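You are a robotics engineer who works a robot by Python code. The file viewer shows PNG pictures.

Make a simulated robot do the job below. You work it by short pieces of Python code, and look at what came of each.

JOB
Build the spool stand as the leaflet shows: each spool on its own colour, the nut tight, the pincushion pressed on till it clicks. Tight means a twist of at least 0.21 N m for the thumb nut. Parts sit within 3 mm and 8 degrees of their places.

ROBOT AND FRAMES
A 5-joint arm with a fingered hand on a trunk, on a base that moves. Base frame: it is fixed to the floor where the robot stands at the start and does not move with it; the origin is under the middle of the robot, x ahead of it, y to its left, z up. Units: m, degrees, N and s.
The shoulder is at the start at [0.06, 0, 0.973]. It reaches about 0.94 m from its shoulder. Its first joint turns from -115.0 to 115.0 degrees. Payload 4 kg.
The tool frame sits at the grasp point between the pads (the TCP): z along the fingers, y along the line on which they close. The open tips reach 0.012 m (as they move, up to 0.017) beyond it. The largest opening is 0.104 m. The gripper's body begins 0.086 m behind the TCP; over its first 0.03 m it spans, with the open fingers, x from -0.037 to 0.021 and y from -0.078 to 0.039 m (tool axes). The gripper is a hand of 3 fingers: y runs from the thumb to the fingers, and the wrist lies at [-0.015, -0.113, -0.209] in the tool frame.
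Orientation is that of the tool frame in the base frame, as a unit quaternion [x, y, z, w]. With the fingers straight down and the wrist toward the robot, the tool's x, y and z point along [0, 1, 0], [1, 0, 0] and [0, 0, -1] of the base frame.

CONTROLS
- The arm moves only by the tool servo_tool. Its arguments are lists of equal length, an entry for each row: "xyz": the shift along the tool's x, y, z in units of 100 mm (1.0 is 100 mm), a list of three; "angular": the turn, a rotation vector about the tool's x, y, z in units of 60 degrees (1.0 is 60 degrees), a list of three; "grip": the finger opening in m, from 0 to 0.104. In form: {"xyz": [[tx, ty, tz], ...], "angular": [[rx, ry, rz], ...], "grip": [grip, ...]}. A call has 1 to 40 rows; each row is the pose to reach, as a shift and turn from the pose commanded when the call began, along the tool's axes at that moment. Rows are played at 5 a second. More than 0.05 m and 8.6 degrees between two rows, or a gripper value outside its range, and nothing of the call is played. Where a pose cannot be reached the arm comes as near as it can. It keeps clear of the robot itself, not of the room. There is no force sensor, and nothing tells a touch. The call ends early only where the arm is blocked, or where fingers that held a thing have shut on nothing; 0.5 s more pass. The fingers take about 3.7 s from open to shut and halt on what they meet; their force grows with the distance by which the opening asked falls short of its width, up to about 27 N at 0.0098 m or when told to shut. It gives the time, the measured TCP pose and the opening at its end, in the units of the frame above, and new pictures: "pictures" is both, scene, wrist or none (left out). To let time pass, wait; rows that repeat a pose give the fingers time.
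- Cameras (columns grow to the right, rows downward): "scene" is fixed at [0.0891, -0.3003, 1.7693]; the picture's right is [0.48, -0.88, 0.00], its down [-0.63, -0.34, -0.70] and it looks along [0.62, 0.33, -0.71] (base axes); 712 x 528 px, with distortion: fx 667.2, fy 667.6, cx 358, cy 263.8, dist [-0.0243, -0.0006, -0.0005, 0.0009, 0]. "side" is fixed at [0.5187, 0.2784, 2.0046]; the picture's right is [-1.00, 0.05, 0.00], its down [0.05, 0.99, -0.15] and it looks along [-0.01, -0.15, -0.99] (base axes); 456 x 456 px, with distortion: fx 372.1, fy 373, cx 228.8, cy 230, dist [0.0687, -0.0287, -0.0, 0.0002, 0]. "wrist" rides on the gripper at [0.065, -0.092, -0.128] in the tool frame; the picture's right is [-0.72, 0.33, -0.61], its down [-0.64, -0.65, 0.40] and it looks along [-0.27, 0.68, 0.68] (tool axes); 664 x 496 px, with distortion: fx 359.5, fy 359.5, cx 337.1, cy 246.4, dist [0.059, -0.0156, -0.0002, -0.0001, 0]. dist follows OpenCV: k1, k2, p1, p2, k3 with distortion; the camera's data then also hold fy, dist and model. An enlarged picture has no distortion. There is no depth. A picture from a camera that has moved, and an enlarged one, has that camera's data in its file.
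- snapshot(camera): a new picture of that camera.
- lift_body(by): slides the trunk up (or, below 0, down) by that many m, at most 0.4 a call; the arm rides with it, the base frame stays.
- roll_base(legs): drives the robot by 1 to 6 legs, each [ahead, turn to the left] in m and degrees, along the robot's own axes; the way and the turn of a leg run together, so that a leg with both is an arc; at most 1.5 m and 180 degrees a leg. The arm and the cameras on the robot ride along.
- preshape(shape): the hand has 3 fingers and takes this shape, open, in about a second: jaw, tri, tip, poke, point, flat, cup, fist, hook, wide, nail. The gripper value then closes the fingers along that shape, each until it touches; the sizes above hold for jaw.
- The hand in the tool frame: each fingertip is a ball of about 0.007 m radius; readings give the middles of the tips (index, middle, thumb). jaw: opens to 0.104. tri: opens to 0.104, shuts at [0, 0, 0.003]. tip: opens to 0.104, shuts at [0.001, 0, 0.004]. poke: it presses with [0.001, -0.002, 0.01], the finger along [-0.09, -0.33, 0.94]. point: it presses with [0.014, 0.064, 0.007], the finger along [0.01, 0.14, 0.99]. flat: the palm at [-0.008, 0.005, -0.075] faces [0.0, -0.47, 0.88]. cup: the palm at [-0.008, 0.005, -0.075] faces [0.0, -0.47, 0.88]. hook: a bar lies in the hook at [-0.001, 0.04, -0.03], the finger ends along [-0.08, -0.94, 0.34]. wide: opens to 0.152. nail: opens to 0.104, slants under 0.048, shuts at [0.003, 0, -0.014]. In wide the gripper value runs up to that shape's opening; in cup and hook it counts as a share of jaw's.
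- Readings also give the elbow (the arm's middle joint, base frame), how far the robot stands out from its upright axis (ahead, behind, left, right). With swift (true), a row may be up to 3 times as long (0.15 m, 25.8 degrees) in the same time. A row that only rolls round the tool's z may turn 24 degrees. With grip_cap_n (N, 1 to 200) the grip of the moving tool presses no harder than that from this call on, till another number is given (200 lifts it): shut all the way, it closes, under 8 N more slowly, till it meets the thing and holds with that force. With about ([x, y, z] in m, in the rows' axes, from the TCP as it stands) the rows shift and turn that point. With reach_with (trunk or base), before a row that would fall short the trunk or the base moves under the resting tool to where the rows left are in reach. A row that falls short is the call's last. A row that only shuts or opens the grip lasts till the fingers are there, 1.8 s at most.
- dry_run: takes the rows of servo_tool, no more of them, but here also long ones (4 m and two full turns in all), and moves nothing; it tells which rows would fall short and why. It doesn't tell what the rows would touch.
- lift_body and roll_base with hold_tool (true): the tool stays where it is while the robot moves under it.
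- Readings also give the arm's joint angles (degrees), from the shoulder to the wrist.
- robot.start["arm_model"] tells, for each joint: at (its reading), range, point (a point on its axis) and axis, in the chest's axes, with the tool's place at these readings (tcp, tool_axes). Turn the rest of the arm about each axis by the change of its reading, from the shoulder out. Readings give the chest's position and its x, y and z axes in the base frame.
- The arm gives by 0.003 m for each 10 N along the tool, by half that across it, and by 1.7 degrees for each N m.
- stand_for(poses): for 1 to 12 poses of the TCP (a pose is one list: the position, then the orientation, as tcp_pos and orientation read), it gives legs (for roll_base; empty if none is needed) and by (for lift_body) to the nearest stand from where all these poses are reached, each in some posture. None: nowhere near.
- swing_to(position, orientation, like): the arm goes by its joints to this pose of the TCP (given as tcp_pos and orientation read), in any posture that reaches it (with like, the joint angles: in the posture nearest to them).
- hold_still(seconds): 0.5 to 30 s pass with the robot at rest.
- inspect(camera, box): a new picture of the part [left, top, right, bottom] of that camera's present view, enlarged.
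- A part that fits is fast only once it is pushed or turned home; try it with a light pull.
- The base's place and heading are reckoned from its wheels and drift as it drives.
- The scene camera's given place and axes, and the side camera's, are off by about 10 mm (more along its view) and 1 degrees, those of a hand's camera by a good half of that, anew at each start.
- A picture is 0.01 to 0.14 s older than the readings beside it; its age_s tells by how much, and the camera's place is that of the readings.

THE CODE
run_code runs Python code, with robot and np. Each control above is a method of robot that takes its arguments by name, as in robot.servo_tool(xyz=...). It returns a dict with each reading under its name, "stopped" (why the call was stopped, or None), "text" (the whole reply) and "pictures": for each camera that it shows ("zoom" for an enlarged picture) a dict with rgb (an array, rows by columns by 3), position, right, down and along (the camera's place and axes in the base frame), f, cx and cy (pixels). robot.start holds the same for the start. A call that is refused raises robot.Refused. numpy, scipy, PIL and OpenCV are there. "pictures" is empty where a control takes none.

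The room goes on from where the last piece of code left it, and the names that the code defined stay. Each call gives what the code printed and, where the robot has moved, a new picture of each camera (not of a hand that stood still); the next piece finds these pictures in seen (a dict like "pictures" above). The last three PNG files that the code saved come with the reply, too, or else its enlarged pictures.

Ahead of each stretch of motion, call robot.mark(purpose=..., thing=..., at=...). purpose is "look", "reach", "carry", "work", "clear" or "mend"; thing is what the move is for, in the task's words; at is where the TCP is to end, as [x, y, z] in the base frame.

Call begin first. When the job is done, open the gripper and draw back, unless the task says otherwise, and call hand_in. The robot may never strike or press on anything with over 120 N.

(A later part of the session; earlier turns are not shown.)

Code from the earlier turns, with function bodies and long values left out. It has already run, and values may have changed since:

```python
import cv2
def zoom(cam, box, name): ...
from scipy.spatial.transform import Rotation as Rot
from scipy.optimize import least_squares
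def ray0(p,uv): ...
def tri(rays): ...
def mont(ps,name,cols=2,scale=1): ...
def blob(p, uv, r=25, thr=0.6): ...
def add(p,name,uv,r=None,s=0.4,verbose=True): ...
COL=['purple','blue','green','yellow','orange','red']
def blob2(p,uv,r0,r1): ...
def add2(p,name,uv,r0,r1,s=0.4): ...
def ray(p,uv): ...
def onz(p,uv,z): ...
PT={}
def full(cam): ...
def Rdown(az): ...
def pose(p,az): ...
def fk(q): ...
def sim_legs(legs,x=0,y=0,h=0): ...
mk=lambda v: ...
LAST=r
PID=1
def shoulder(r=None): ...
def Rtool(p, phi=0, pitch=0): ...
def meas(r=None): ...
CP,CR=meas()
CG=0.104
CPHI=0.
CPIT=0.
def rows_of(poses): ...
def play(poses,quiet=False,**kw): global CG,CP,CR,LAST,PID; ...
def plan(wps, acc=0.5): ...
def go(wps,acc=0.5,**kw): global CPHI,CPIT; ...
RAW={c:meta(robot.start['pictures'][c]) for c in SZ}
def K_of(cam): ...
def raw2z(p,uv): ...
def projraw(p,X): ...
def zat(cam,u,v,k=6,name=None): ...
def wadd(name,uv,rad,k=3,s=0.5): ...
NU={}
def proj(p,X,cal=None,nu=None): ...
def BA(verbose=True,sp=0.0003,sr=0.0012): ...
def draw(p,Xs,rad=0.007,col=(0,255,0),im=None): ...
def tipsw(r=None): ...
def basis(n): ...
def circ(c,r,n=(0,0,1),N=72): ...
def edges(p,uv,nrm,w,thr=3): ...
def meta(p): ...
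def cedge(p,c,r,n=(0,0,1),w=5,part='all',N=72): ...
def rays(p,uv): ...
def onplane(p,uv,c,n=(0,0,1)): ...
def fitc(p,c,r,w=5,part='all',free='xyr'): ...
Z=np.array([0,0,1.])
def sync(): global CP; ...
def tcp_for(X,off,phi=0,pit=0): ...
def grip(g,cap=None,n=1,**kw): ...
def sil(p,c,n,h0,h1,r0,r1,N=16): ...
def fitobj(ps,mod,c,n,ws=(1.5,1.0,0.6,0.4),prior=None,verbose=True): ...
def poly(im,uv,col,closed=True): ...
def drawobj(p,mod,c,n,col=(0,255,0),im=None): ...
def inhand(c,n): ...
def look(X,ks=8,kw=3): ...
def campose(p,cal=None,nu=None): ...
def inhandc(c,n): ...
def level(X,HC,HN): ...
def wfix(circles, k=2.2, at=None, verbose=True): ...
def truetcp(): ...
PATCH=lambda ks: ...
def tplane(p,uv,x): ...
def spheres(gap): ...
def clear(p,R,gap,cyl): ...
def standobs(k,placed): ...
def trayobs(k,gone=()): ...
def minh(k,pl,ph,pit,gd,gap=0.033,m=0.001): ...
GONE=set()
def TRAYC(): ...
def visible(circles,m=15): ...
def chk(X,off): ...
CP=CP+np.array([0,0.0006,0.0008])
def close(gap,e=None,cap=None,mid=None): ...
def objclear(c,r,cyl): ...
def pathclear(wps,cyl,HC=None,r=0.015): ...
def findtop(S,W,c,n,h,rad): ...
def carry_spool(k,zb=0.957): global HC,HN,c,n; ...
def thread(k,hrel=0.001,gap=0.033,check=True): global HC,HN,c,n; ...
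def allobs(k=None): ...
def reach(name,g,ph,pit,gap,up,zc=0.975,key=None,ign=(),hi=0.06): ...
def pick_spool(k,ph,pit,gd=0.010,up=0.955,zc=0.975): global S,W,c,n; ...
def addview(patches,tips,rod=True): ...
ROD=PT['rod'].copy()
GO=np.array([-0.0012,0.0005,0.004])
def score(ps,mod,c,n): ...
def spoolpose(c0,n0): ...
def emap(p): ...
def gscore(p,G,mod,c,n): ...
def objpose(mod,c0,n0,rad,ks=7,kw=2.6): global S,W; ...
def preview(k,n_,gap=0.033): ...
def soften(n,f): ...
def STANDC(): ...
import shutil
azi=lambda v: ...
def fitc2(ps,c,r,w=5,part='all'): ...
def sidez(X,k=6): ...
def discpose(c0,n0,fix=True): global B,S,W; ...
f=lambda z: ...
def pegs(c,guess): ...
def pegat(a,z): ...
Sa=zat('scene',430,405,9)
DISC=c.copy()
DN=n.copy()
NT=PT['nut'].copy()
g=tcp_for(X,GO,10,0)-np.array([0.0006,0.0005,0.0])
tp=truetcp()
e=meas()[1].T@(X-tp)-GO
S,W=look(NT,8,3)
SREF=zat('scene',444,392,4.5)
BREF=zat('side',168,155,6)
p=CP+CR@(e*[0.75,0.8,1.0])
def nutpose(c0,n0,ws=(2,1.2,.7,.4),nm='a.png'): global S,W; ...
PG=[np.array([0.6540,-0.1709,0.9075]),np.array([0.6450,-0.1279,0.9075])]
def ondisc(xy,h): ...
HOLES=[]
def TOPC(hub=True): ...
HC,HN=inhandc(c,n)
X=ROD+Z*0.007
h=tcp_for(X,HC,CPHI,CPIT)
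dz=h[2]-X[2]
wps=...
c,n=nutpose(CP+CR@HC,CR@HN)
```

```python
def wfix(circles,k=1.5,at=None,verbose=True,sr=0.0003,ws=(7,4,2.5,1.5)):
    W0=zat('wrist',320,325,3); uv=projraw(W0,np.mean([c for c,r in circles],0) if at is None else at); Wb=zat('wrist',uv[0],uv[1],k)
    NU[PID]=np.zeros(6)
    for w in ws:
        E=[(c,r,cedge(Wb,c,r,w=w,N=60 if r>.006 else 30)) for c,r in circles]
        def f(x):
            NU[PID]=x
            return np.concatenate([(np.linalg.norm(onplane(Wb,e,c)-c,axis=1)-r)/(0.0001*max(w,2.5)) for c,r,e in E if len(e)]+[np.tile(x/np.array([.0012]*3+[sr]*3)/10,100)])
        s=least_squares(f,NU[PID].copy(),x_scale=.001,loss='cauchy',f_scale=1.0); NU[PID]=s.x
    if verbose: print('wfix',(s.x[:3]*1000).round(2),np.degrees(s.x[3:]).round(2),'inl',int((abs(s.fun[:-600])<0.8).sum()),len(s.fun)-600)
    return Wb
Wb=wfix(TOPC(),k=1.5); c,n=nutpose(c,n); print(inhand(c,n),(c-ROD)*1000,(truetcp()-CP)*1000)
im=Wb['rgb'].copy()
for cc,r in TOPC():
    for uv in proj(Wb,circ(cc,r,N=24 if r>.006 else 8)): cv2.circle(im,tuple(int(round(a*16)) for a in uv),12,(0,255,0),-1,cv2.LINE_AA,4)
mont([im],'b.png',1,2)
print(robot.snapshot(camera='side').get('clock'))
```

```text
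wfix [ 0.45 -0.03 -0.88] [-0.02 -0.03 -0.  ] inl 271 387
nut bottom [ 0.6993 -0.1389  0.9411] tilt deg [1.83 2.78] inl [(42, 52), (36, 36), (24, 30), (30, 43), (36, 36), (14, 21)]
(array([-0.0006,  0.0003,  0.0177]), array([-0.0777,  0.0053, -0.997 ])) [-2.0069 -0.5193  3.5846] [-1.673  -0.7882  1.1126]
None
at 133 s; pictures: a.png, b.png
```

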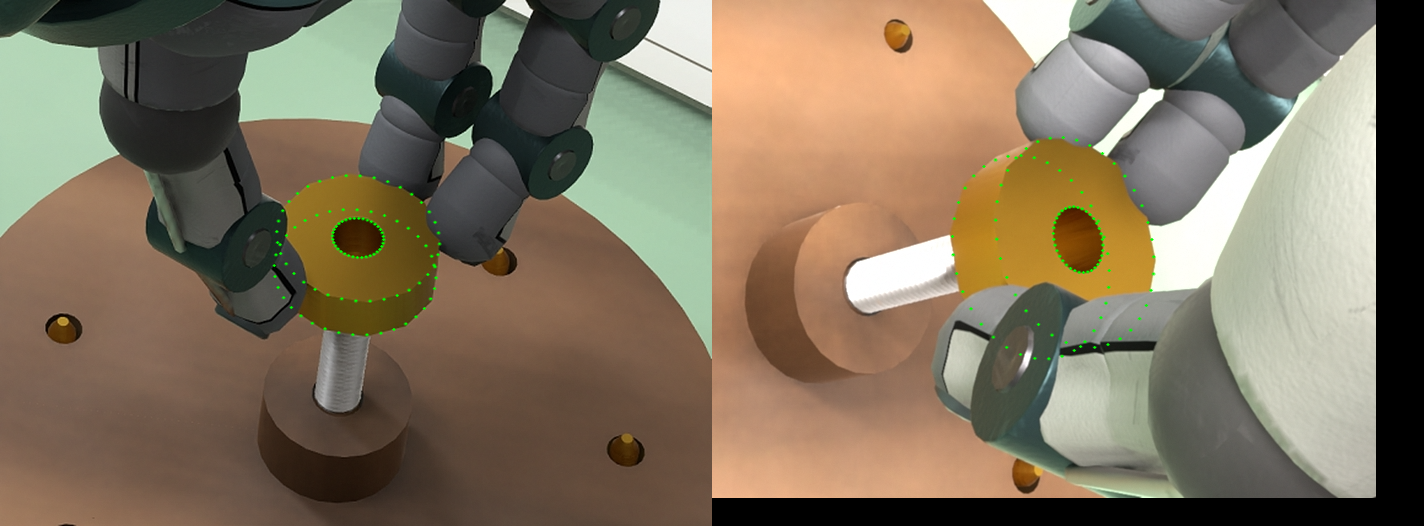

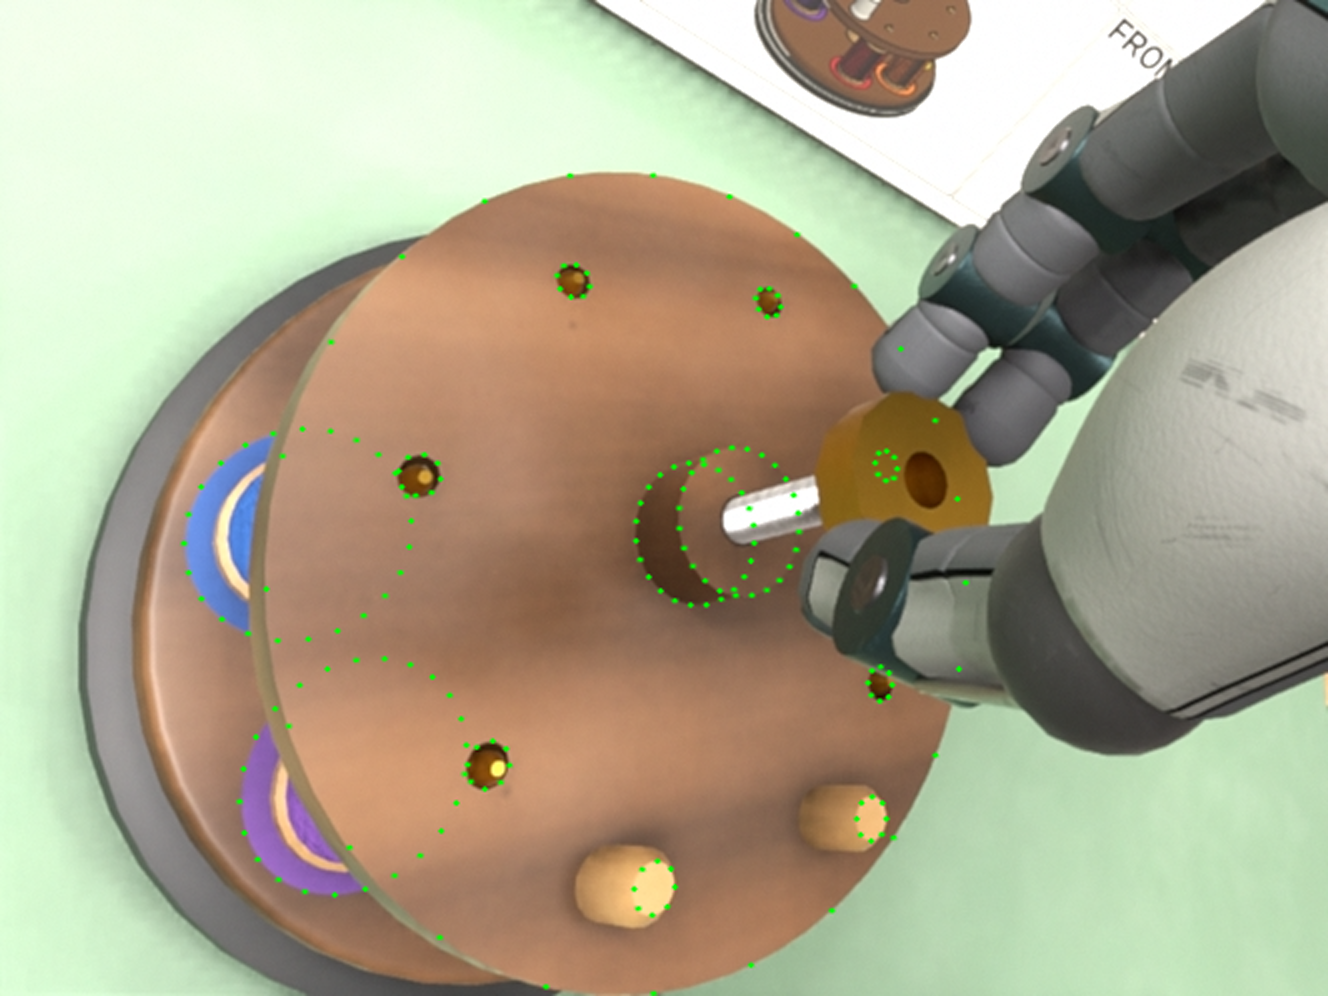

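```python
HC,HN=inhandc(c+np.array([0.0005,0.0001,0]),n); ph,pit=level(ROD,HC,HN); f=lambda z:tcp_for([ROD[0],ROD[1],z],HC,ph,pit); print(ph,pit)
go([dict(p=f(ROD[2]+0.002),phi=ph,pit=pit,v=0.05),dict(p=f(ROD[2]-0.004),v=0.018)])
wfix(TOPC()); c,n=nutpose(CP+CR@HC,CR@HN); print(inhand(c,n),(c-ROD)*1000,(truetcp()-CP)*1000)
```

```text
5.666713716584798 0.3947603519908125
t 134.5 tcp [ 0.7041 -0.1348  0.9514] err mm [1.21 0.91 0.51] deg [-0.06 -0.01 -0.04] gap 0.0224 tips [[0.0059, 0.0176, 0.0039], [-0.0105, 0.0186, 0.0046], [0.0003, -0.0178, 0.0035]]
wfix [ 0.91 -0.55 -0.39] [-0.   -0.01 -0.03] inl 299 362
nut bottom [ 0.701  -0.1391  0.9345] tilt deg [-1.83 -1.77] inl [(42, 51), (36, 36), (27, 33), (30, 46), (36, 36), (17, 23)]
(array([-0.004 , -0.0006,  0.0172]), array([-0.1184, -0.0036, -0.993 ])) [-0.3    -0.6501 -2.9496] [1.4777 0.6134 1.5609]
at 134 s; pictures: scene, wrist, side, a.png
```

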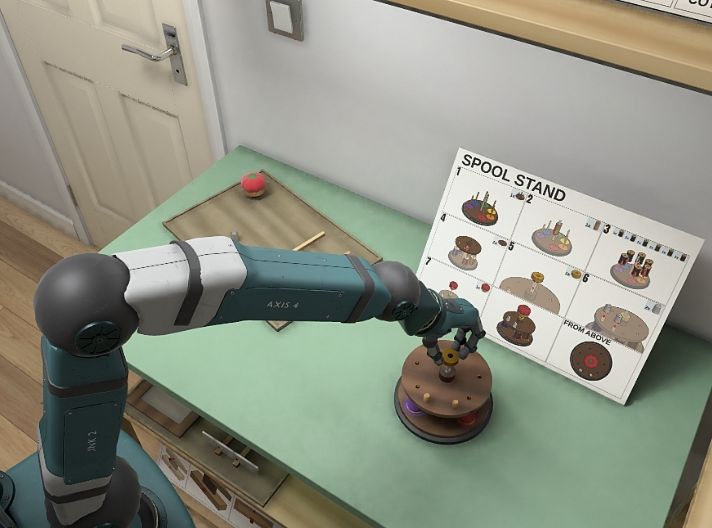

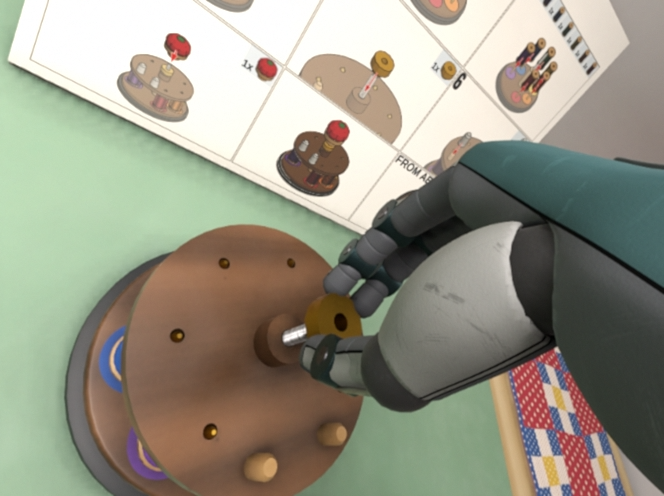

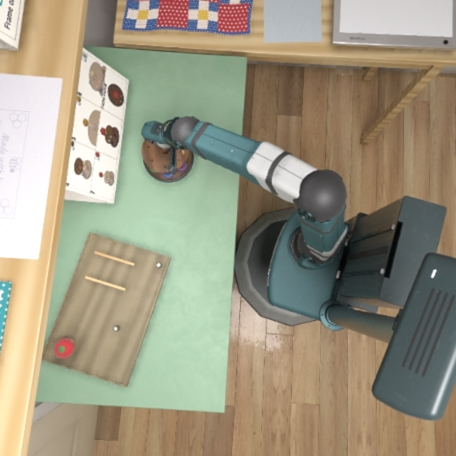

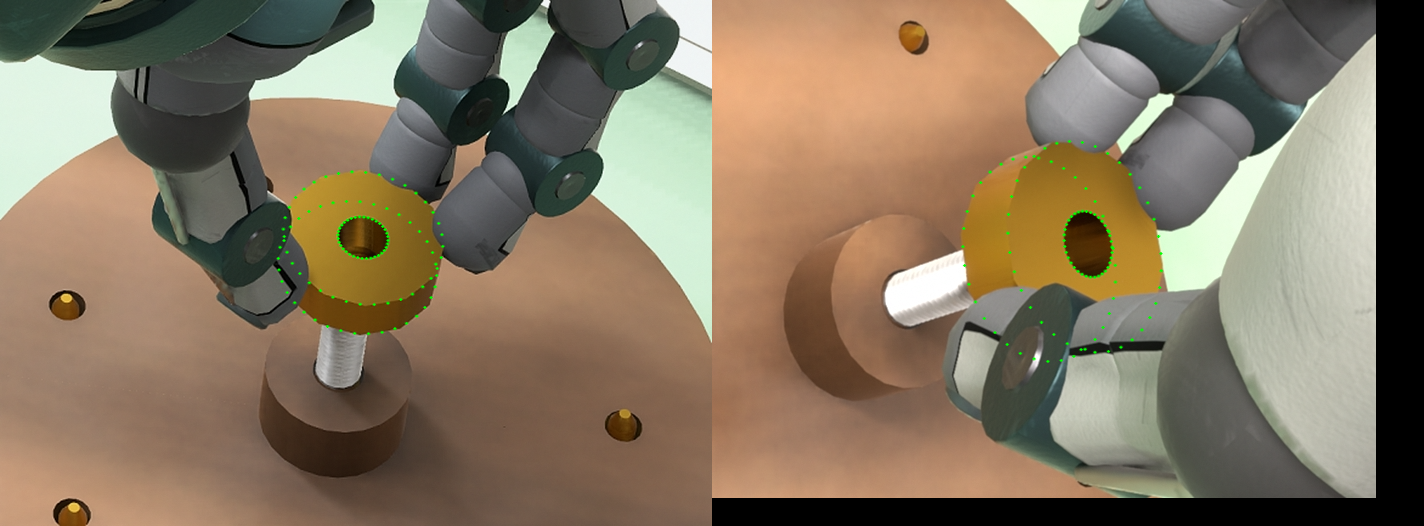

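```python
go([dict(p=CP+np.array([-0.0008,-0.0005,-0.006]),phi=7,v=0.015)])
wfix(TOPC()); c,n=nutpose(np.array([ROD[0],ROD[1],c[2]-0.0045]),Z,ws=(3,2,1.2,.7,.4)); print(inhand(c,n),(c-ROD)*1000,(truetcp()-CP)*1000)
```

```text
t 135.3 tcp [ 0.703  -0.135   0.9461] err mm [0.91 1.21 1.21] deg [0.2  0.21 0.12] gap 0.023 tips [[0.0059, 0.0176, 0.0039], [-0.0105, 0.0186, 0.0046], [0.0003, -0.0178, 0.0035]]
wfix [ 0.66 -0.41  0.25] [-0.01 -0.02 -0.01] inl 304 358
nut bottom [ 0.701  -0.1388  0.93  ] tilt deg [-1.4  -2.18] inl [(42, 55), (36, 36), (23, 28), (36, 48), (34, 36), (15, 22)]
(array([-0.0028,  0.0001,  0.0164]), array([-0.1346,  0.0014, -0.9909])) [-0.3523 -0.3603 -7.5131] [1.3588 0.6734 1.634 ]
at 135 s; pictures: scene, wrist, side, a.png
```

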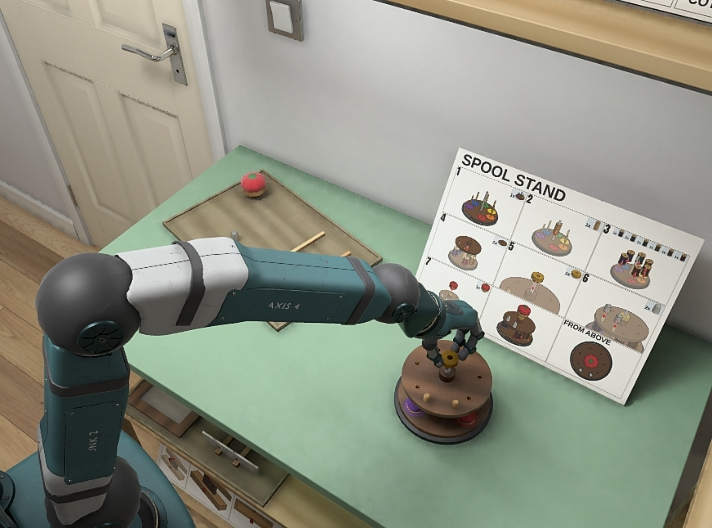

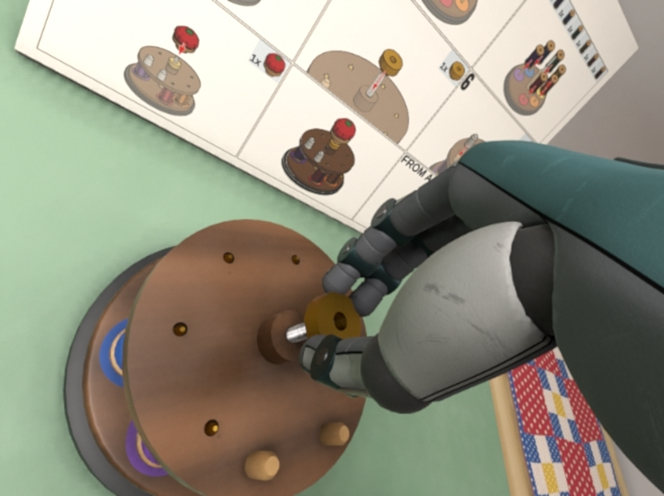

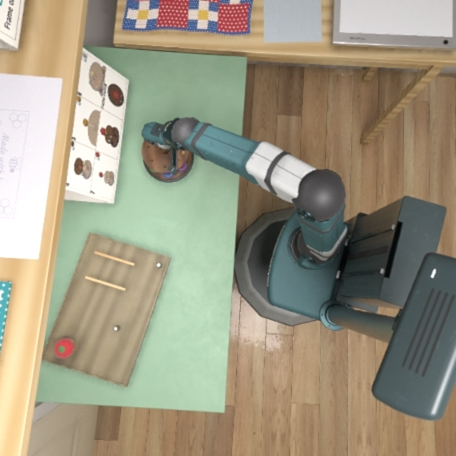

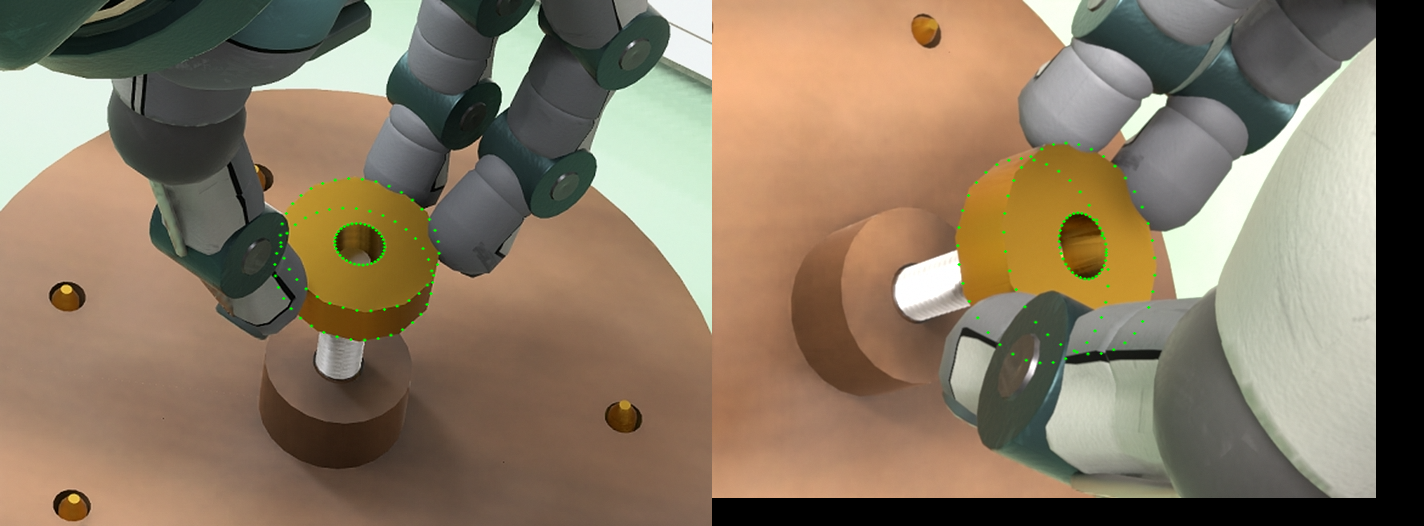

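```python
go([dict(p=CP-CR[:,0]*[0.001,0.001,0]-Z*0.008,phi=8,v=0.02)])
wfix(TOPC()); c,n=nutpose(np.array([ROD[0],ROD[1],c[2]-0.006]),Z,ws=(3,2,1.2,.7,.4)); print(inhand(c,n),(c-ROD)*1000,(truetcp()-CP)*1000)
```

```text
t 136.4 tcp [ 0.7026 -0.1359  0.938 ] err mm [1.01 1.18 1.11] deg [-0.01  0.04 -0.13] gap 0.0222 tips [[0.0059, 0.0176, 0.0039], [-0.0105, 0.0186, 0.0046], [0.0001, -0.0168, 0.0029]]
wfix [-0.7  -0.11  0.97] [-0.   -0.01 -0.02] inl 295 346
nut bottom [ 0.7008 -0.1389  0.9216] tilt deg [ 0.24 -0.27] inl [(41, 51), (17, 30), (21, 28), (35, 50), (20, 34), (18, 22)]
(array([-0.0018, -0.0003,  0.0167]), array([-0.1082,  0.0127, -0.994 ])) [ -0.5601  -0.5239 -15.9266] [1.551  1.1042 0.0411]
at 136 s; pictures: scene, wrist, side, a.png
```

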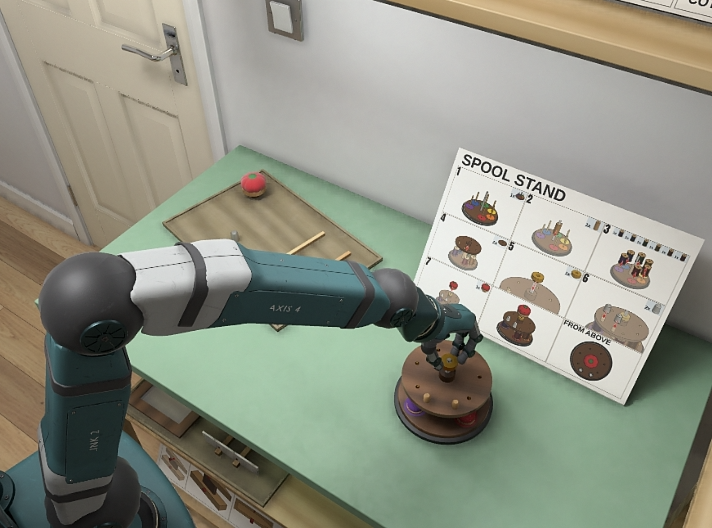

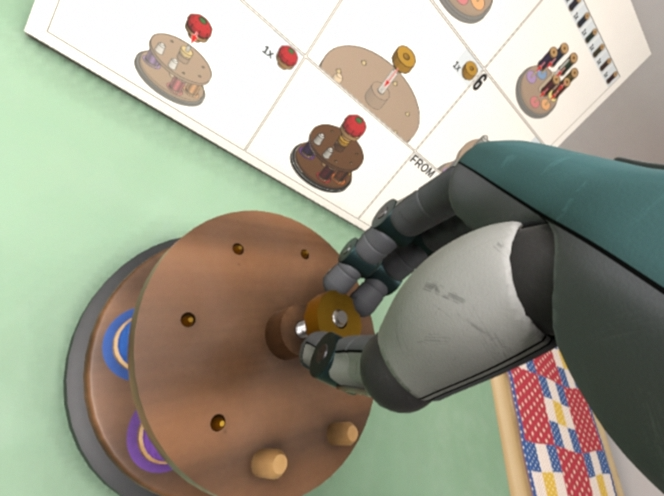

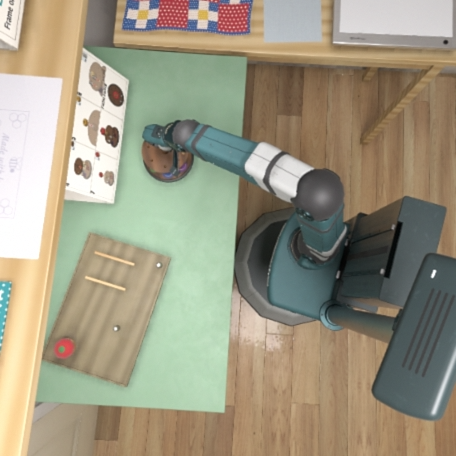

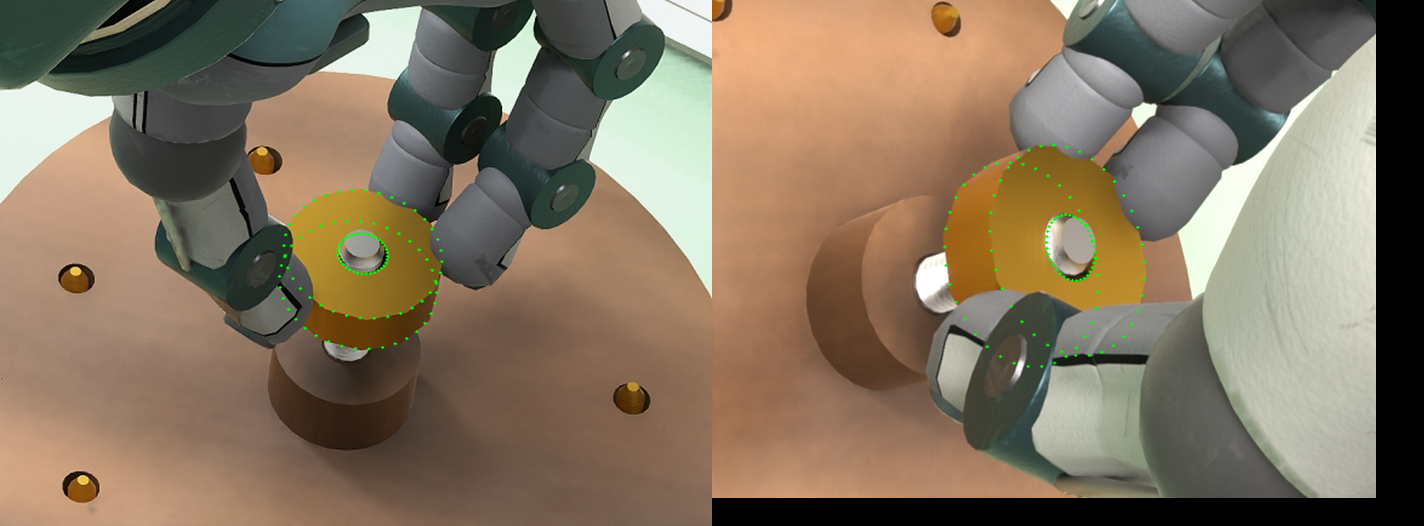

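```python
ZH=DISC[2]+.022
go([dict(p=CP-Z*0.012,v=0.02)])
wfix(TOPC()); c,n=nutpose(np.array([ROD[0],ROD[1],c[2]-0.0105]),Z,ws=(3,2,1.2,.7,.4)); print(inhand(c,n),(c-ROD)*1000,'above hub',(c[2]-ZH)*1000,(truetcp()-CP)*1000)
```

```text
t 137.7 tcp [ 0.7025 -0.1355  0.9281] err mm [0.91 1.58 3.21] deg [-0.01  0.04 -0.13] gap 0.0233 tips [[0.0059, 0.0176, 0.0039], [-0.0109, 0.0166, 0.0031], [0.0009, -0.0185, 0.0021]]
wfix [-0.51 -1.03  0.94] [ 0.   -0.02 -0.04] inl 249 326
nut bottom [ 0.7012 -0.1384  0.9125] tilt deg [ 0.11 -0.04] inl [(43, 53), (11, 26), (20, 29), (31, 41), (13, 24), (18, 21)]
(array([-0.0015,  0.0001,  0.0159]), array([-0.1058,  0.0088, -0.9944])) [ -0.1674   0.0139 -25.005 ] above hub 4.985626077543381 [2.262  1.6479 2.6013]
at 138 s; pictures: scene, wrist, side, a.png
```

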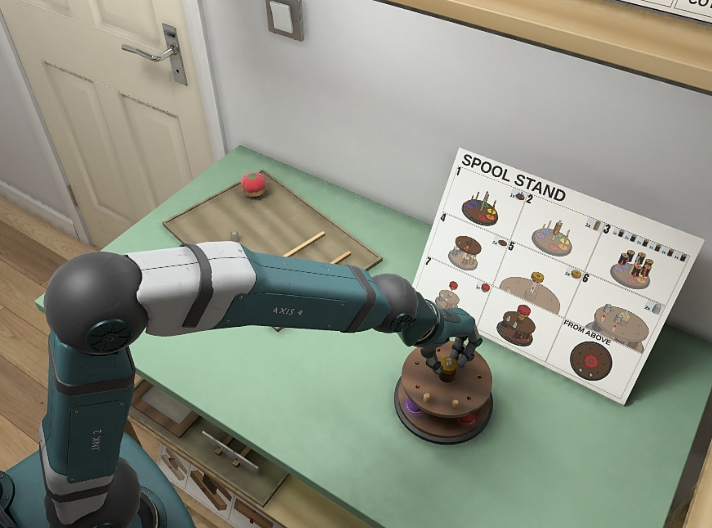

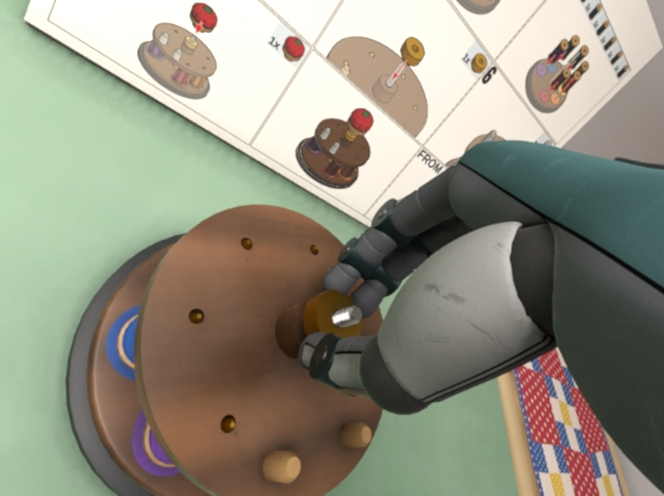

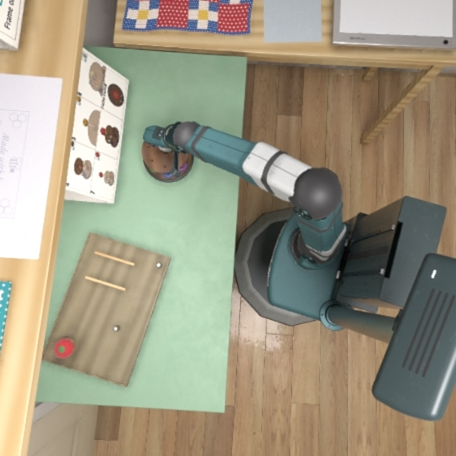

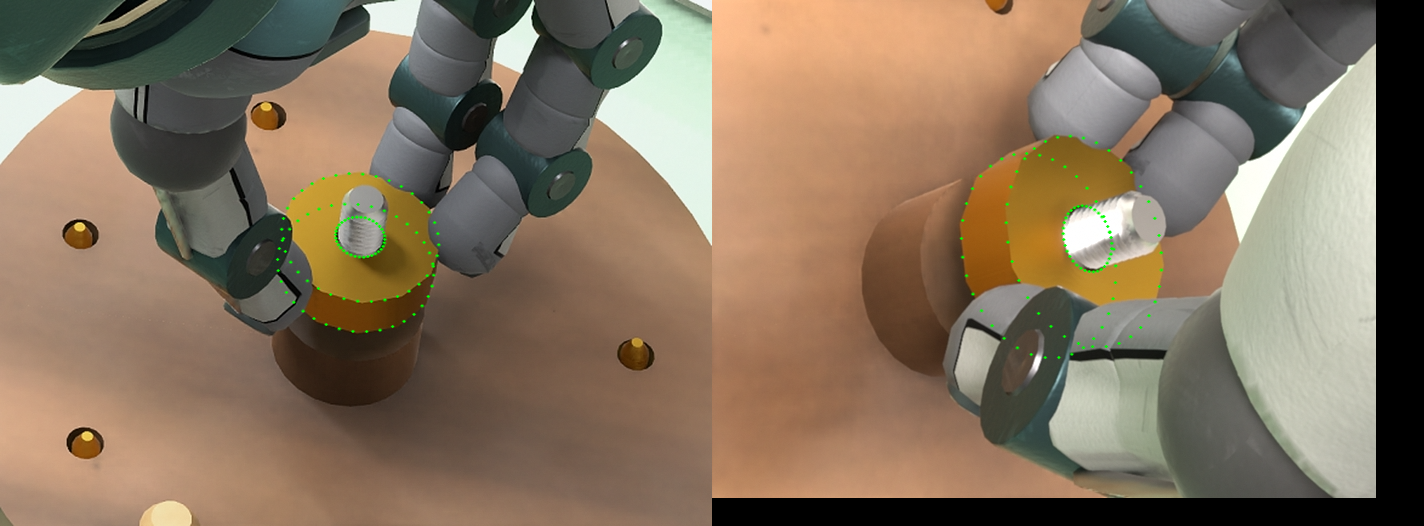

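```python
BIAS=np.array([0.0006,0.0002,0.0004]); NO=np.array([-0.0015,0.0003,0.0036])
def nutstate(z0,draw_=True):
    # height and phase (mod 30 deg) of the nut on the rod's axis
    global S,W
    wfix(TOPC(False),verbose=False); S,W=look(np.array([ROD[0],ROD[1],z0+.007]),9,3.5); z=z0; ph=None
    for w in(1.3,0.8,0.5):
        E=[]
        for p in(S,W):
            o,R=campose(p); k=p['f']/((ROD-o)@R[:,2])/1000
            for h,part in((.014,'all'),(.005,'near')): E.append((p,h,cedge(p,np.array([ROD[0],ROD[1],z+h]),.0137,w=w*k,part=part,N=180)))
        def f(x):
            r=[]
            for p,h,e in E:
                if not len(e): continue
                cc=np.array([ROD[0]+x[2],ROD[1]+x[3],x[0]+h]); X=onplane(p,e,cc)-cc; a=np.degrees(np.arctan2(X[:,1],X[:,0]))
                r.append((np.hypot(X[:,0],X[:,1])*np.cos(np.radians((a-x[1]+15)%30-15))-.01352)*1000)
            return np.concatenate(r+[np.tile(x[2:]*1000*0.5,20)])
        s=min((least_squares(f,[z,p0,0,0],x_scale=[.001,10,.001,.001],loss='cauchy',f_scale=0.1) for p0 in((0,7.5,15,22.5) if ph is None or w>0.7 else (ph,))),key=lambda s:s.cost); z,ph=s.x[:2]
    if draw_: mont([drawobj(p,'nut',np.array([ROD[0],ROD[1],z]),Z) for p in(S,W)],'a.png')
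    print('nut above hub %.2f mm, phase %.1f, xy'%((z-ZH)*1000,ph%30),(s.x[2:]*1000).round(2),'inl',int((abs(s.fun)<.15).sum())-40,'true-cmd',((truetcp()-CP)*1000).round(2),'nu rot',np.degrees(NU[PID][3:]).round(2))
    return z,ph%30
def arcposes(ph0,ph1,z0,z1,g,step=8.0,start=None,pit0=0,ease=True):
    phs=np.linspace(ph0,ph1,41); Rs=[Rtool(ROD,a) for a in phs]
    L=np.r_[0,np.cumsum([np.degrees(Rot.from_matrix(a.T@b).magnitude()) for a,b in zip(Rs,Rs[1:])])]
    n=max(1,int(np.ceil(L[-1]/step))); wts=np.ones(n+1 if ease and n>2 else n)
    if ease and n>2: wts[0]=wts[-1]=0.5
    out=[]; d0=0 if start is None else start-(tcp_for([ROD[0],ROD[1],z0],NO,ph0,pit0)-BIAS)
    for t in np.cumsum(wts)/wts.sum():
        a=np.interp(t*L[-1],L,phs); fade=max(0,1-2.5*t); p=tcp_for([ROD[0],ROD[1],z0+(z1-z0)*t],NO,a,pit0*fade)-BIAS+d0*fade; out.append((p,Rtool(p,a,pit0*fade),g))
    return out
NZ,NPH=nutstate(c[2])
ps=arcposes(CPHI,-36,NZ+.0095,NZ+.0093,CG,start=CP,pit0=CPIT)
print(robot.dry_run(**rows_of(ps))['text'].split('\n')[0],len(ps))
robot.mark(purpose='work',thing='thumb nut',at=list(map(float,ps[-1][0])))
a0=azi(CR[:,1]); play(ps); CPHI,CPIT=-36,0; print('turned',azi(CR[:,1])-a0)
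NZ,NPH=nutstate(NZ)
```

```text
nut above hub 4.87 mm, phase 7.8, xy [ 0.01 -0.08] inl 313 true-cmd [2.27 1.61 2.57] nu rot [ 0.   -0.03 -0.04]
every row is in reach 9
t 140.0 tcp [ 0.6996 -0.1374  0.9264] err mm [-0.36  1.1   1.3 ] deg [ 0.06 -0.05 -0.12] gap 0.0226 tips [[0.0059, 0.0195, 0.004], [-0.0109, 0.0166, 0.0031], [-0.0001, -0.0181, 0.0022]]
turned -47.1737317518014
nut above hub 4.82 mm, phase 2.6, xy [-0.11  0.06] inl 174 true-cmd [-1.07 -0.66  1.4 ] nu rot [-0.    0.01 -0.  ]
at 140 s; pictures: scene, wrist, side, a.png
```

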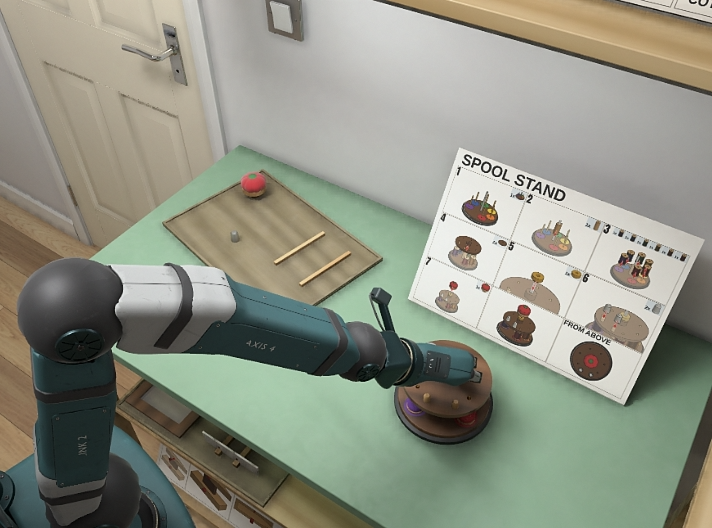

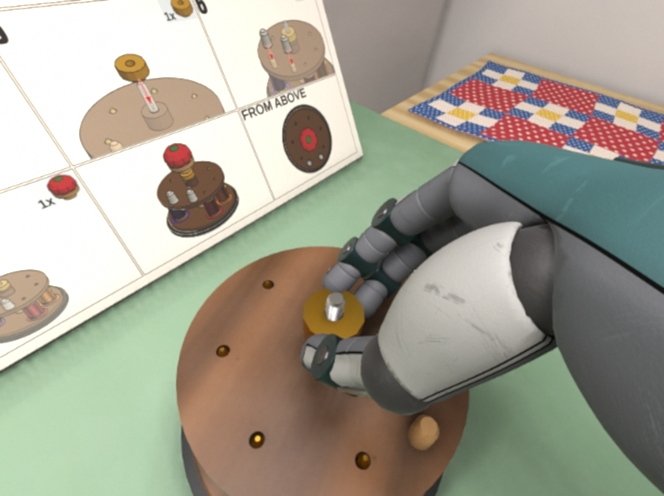

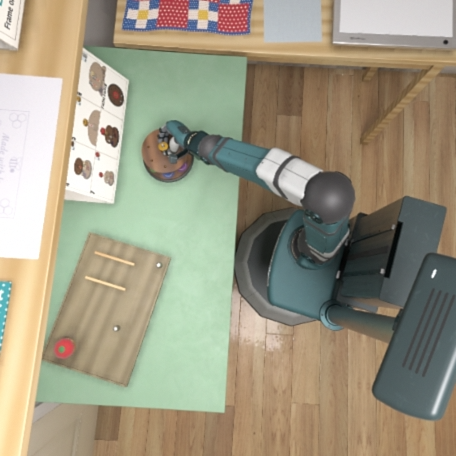

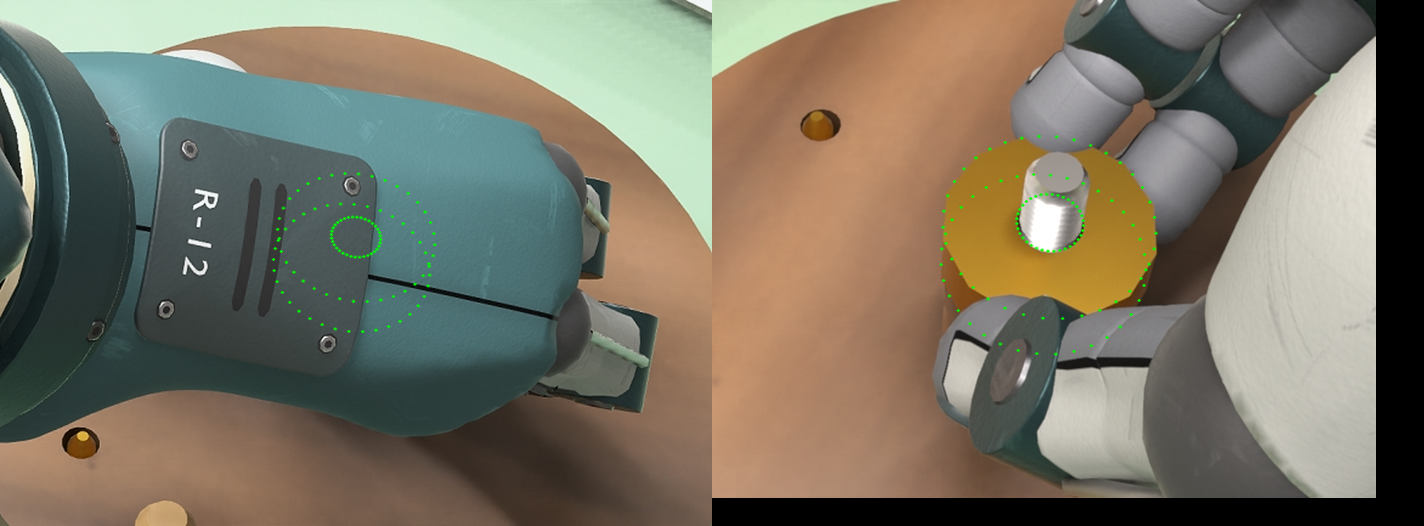

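```python
PA=38
def back(z,gopen=0.034):
    global CPHI
    ps=[(CP,CR,gopen)]+arcposes(CPHI,PA,z+.0093,z+.0093,gopen,start=CP); play(ps,quiet=True); CPHI=PA
def stroke(z,g=0.021,dz=0.0003,to=None,**kw):
    global CPHI
    to=-PA if to is None else to
    ps=[(CP,CR,g)]+arcposes(CPHI,to,z+.0093,z+.0093-dz,g,start=CP); a0=azi(CR[:,1]); play(ps,**kw); CPHI=to; print('hand turned',round(azi(CR[:,1])-a0,1))
ob={k:v for k,v in allobs().items() if k in('disc2','peg0','peg1','rod')}
print([(round(clear(p,R,0.034,ob)[0],4),round(clear(p,R,0.022,ob)[0],4)) for p,R,g in arcposes(-PA,PA,ZH+.0093,ZH+.0093,0.03,20)])
print(robot.dry_run(**rows_of(arcposes(CPHI,PA,NZ+.0093,NZ+.0093,.034,start=CP)))['text'].split('\n')[0])
robot.mark(purpose='work',thing='thumb nut',at=list(map(float,CP)))
back(NZ); NZ,NPH=nutstate(NZ); shutil.copy('a.png','b.png')
stroke(NZ); nutstate(NZ); shutil.copy('a.png','c.png')
back(NZ); NZ,NPH=nutstate(NZ)
```

```text
[(np.float64(0.0109), np.float64(0.0073)), (np.float64(0.0128), np.float64(0.0074)), (np.float64(0.0134), np.float64(0.0076)), (np.float64(0.0132), np.float64(0.0076)), (np.float64(0.0131), np.float64(0.0074)), (np.float64(0.012), np.float64(0.0071)), (np.float64(0.0113), np.float64(0.007))]
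every row is in reach
nut above hub 4.78 mm, phase 2.6, xy [ 0.01 -0.08] inl 277 true-cmd [-0.89  2.16  2.02] nu rot [ 0.    0.01 -0.01]
t 148.5 tcp [ 0.6995 -0.138   0.9249] err mm [-0.27  0.52  0.23] deg [ 0.17 -0.11 -0.2 ] gap 0.0216 tips [[0.006, 0.0188, 0.0036], [-0.011, 0.0186, 0.0032], [0.0, -0.0183, 0.003]]
hand turned -82.2
nut above hub 4.65 mm, phase 8.3, xy [-0.15  0.06] inl 176 true-cmd [-0.74 -0.97  1.63] nu rot [-0.   -0.   -0.02]
nut above hub 4.83 mm, phase 8.1, xy [-0.18 -0.13] inl 399 true-cmd [-0.18  3.22 -0.6 ] nu rot [ 0.01 -0.03 -0.1 ]
at 153 s; pictures: scene, wrist, side, b.png, c.png, a.png
```

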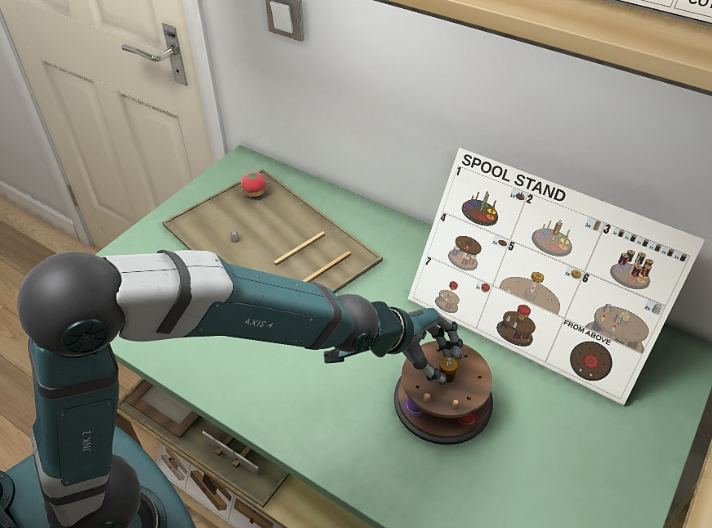

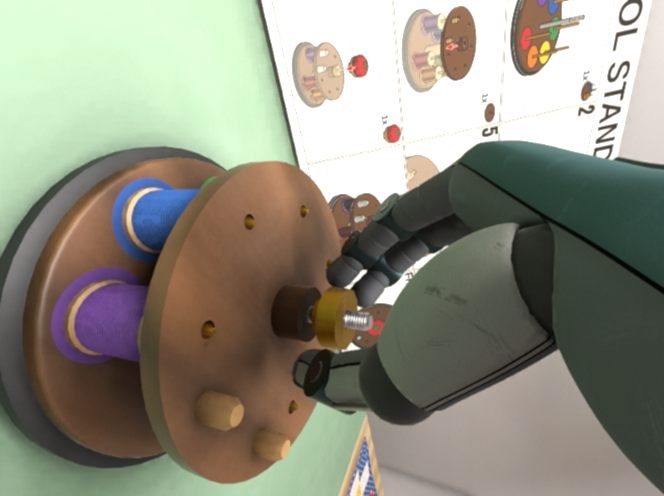

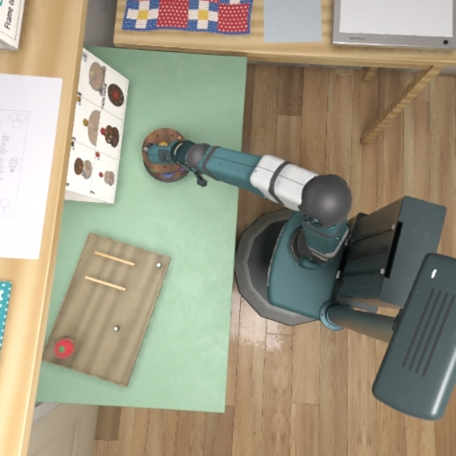

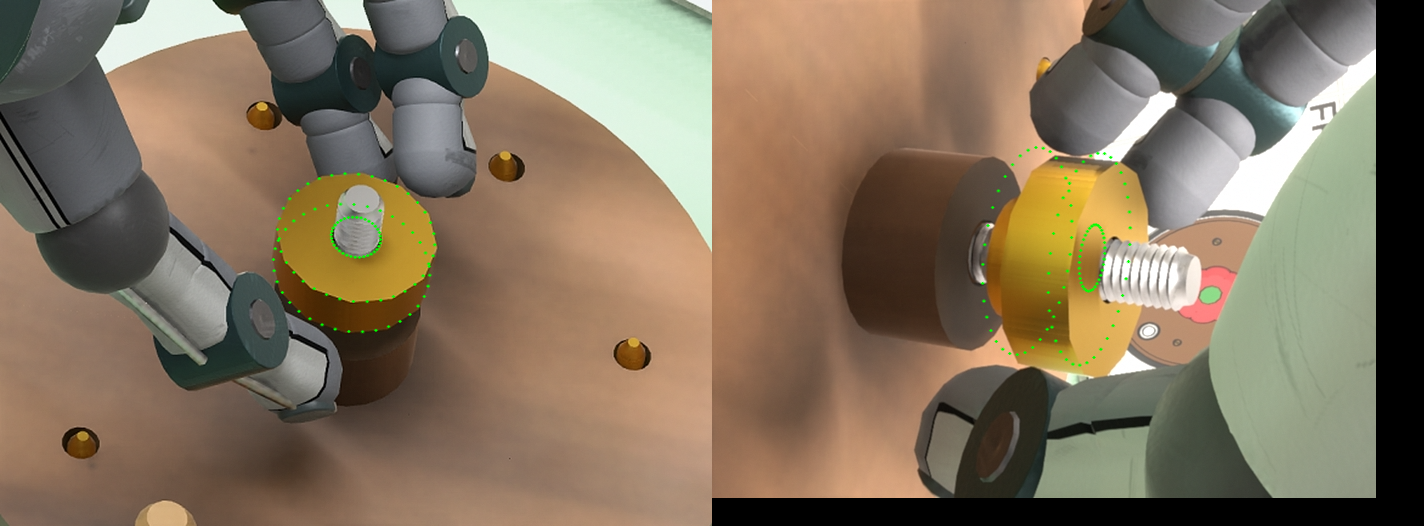

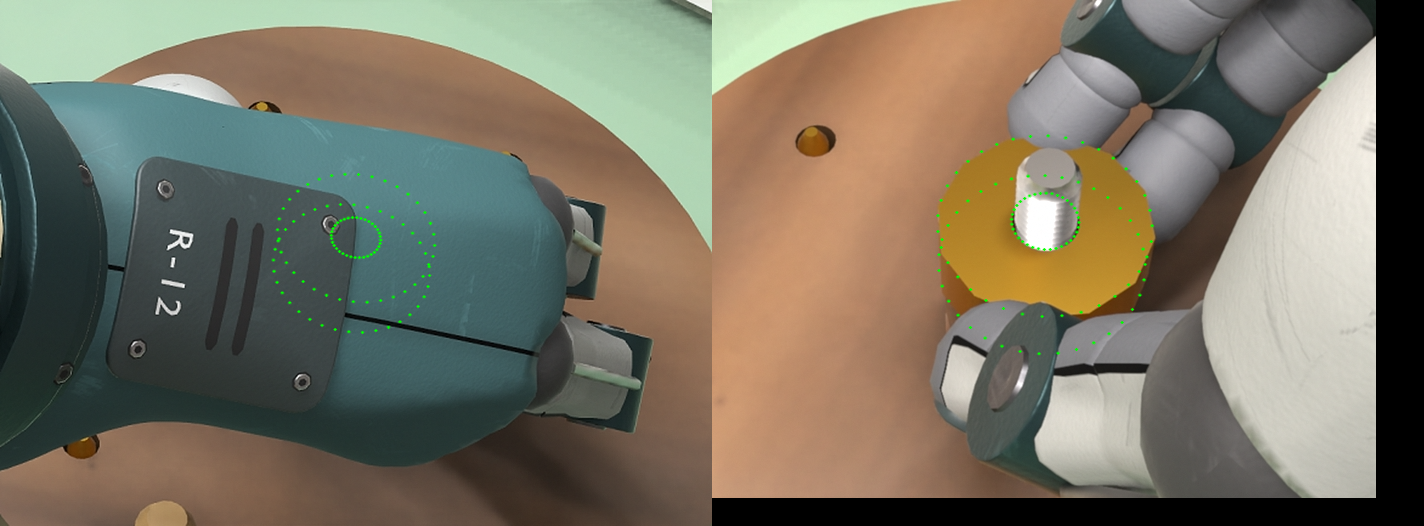

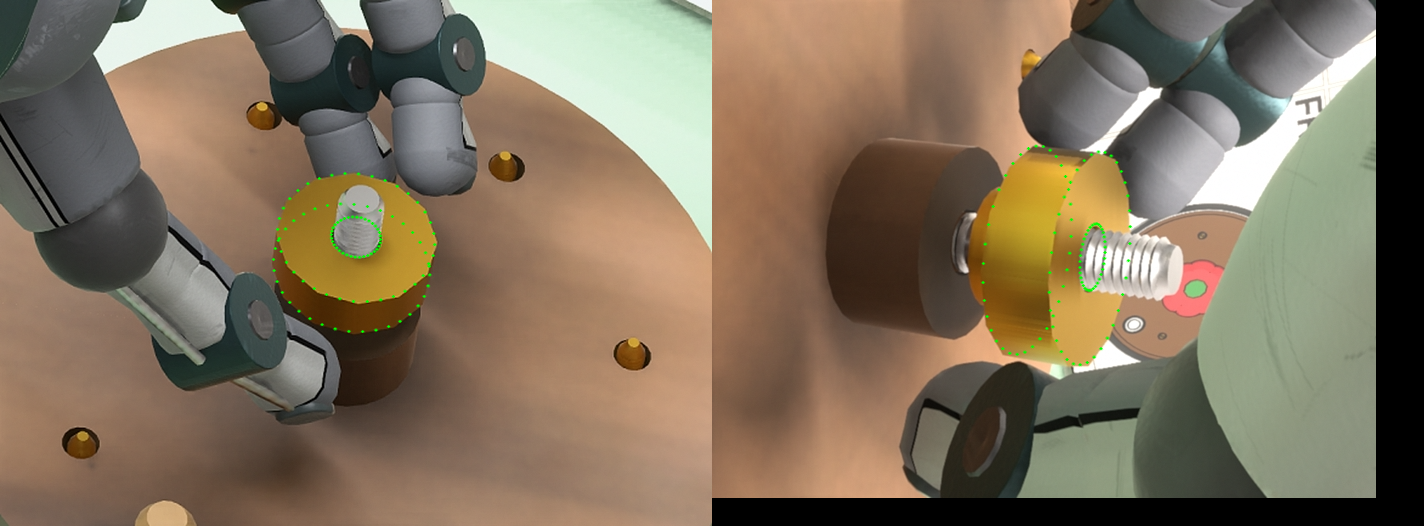

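```python
p,R=meas(); print('read-cmd',(p-CP)*1000,np.degrees(Rot.from_matrix(CR.T@R).as_rotvec()),LAST['joint angles'],LAST['fingertips'])
NXY=ROD[:2]+[0.00001,-0.00008]
def nutz(z0,verbose=True):
    u=projraw({**RAW['scene'],'cam':'scene'},np.array([*NXY,ZH+.01])); S=zat('scene',u[0],u[1],12); z=z0; ph=None
    o,R=campose(S); k=S['f']/((ROD-o)@R[:,2])/1000
    for w in(1.0,0.6,0.4):
        E=[(h,cedge(S,np.array([*NXY,z+h]),.0137,w=w*k,part=part,N=240)) for h,part in((.014,'all'),(.005,'near'))]
        def f(x):
            r=[]
            for h,e in E:
                cc=np.array([*NXY,x[0]+h]); X=onplane(S,e,cc)-cc; a=np.degrees(np.arctan2(X[:,1],X[:,0]))
                r.append((np.hypot(X[:,0],X[:,1])*np.cos(np.radians((a-x[1]+15)%30-15))-.01352)*1000)
            return np.concatenate(r)
        s=min((least_squares(f,[z,p0],x_scale=[.001,10],loss='cauchy',f_scale=0.1) for p0 in(0,7.5,15,22.5)),key=lambda s:s.cost); z,ph=s.x
    if verbose: print('nut above hub %.3f mm phase %.2f inl %d'%((z-ZH)*1000,ph%30,(abs(s.fun)<.12).sum()))
    return z,ph%30
NZ,NPH=nutz(NZ)
S,W=look(np.array([*NXY,NZ+.007]),9,3.5)
mont([draw(S,tipsw()),draw(W,truetcp()+np.array(LAST['fingertips'])@R.T)],'a.png')
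print('nut in tool',R.T@(np.array([*NXY,NZ+.0095])-truetcp())*1000)
```

```text
read-cmd [0.2159 2.0186 0.8946] [-0.0318 -0.0333  0.003 ] [14.3, 7.1, 0.0, 123.6, 0.0, -0.4, -50.4] [[0.0065, 0.0235, 0.004], [-0.0105, 0.0243, 0.0039], [0.0005, -0.0252, 0.0029]]
nut above hub 4.502 mm phase 8.24 inl 329
nut in tool [-4.5902  0.8716  4.7116]
at 153 s; pictures: a.png
```

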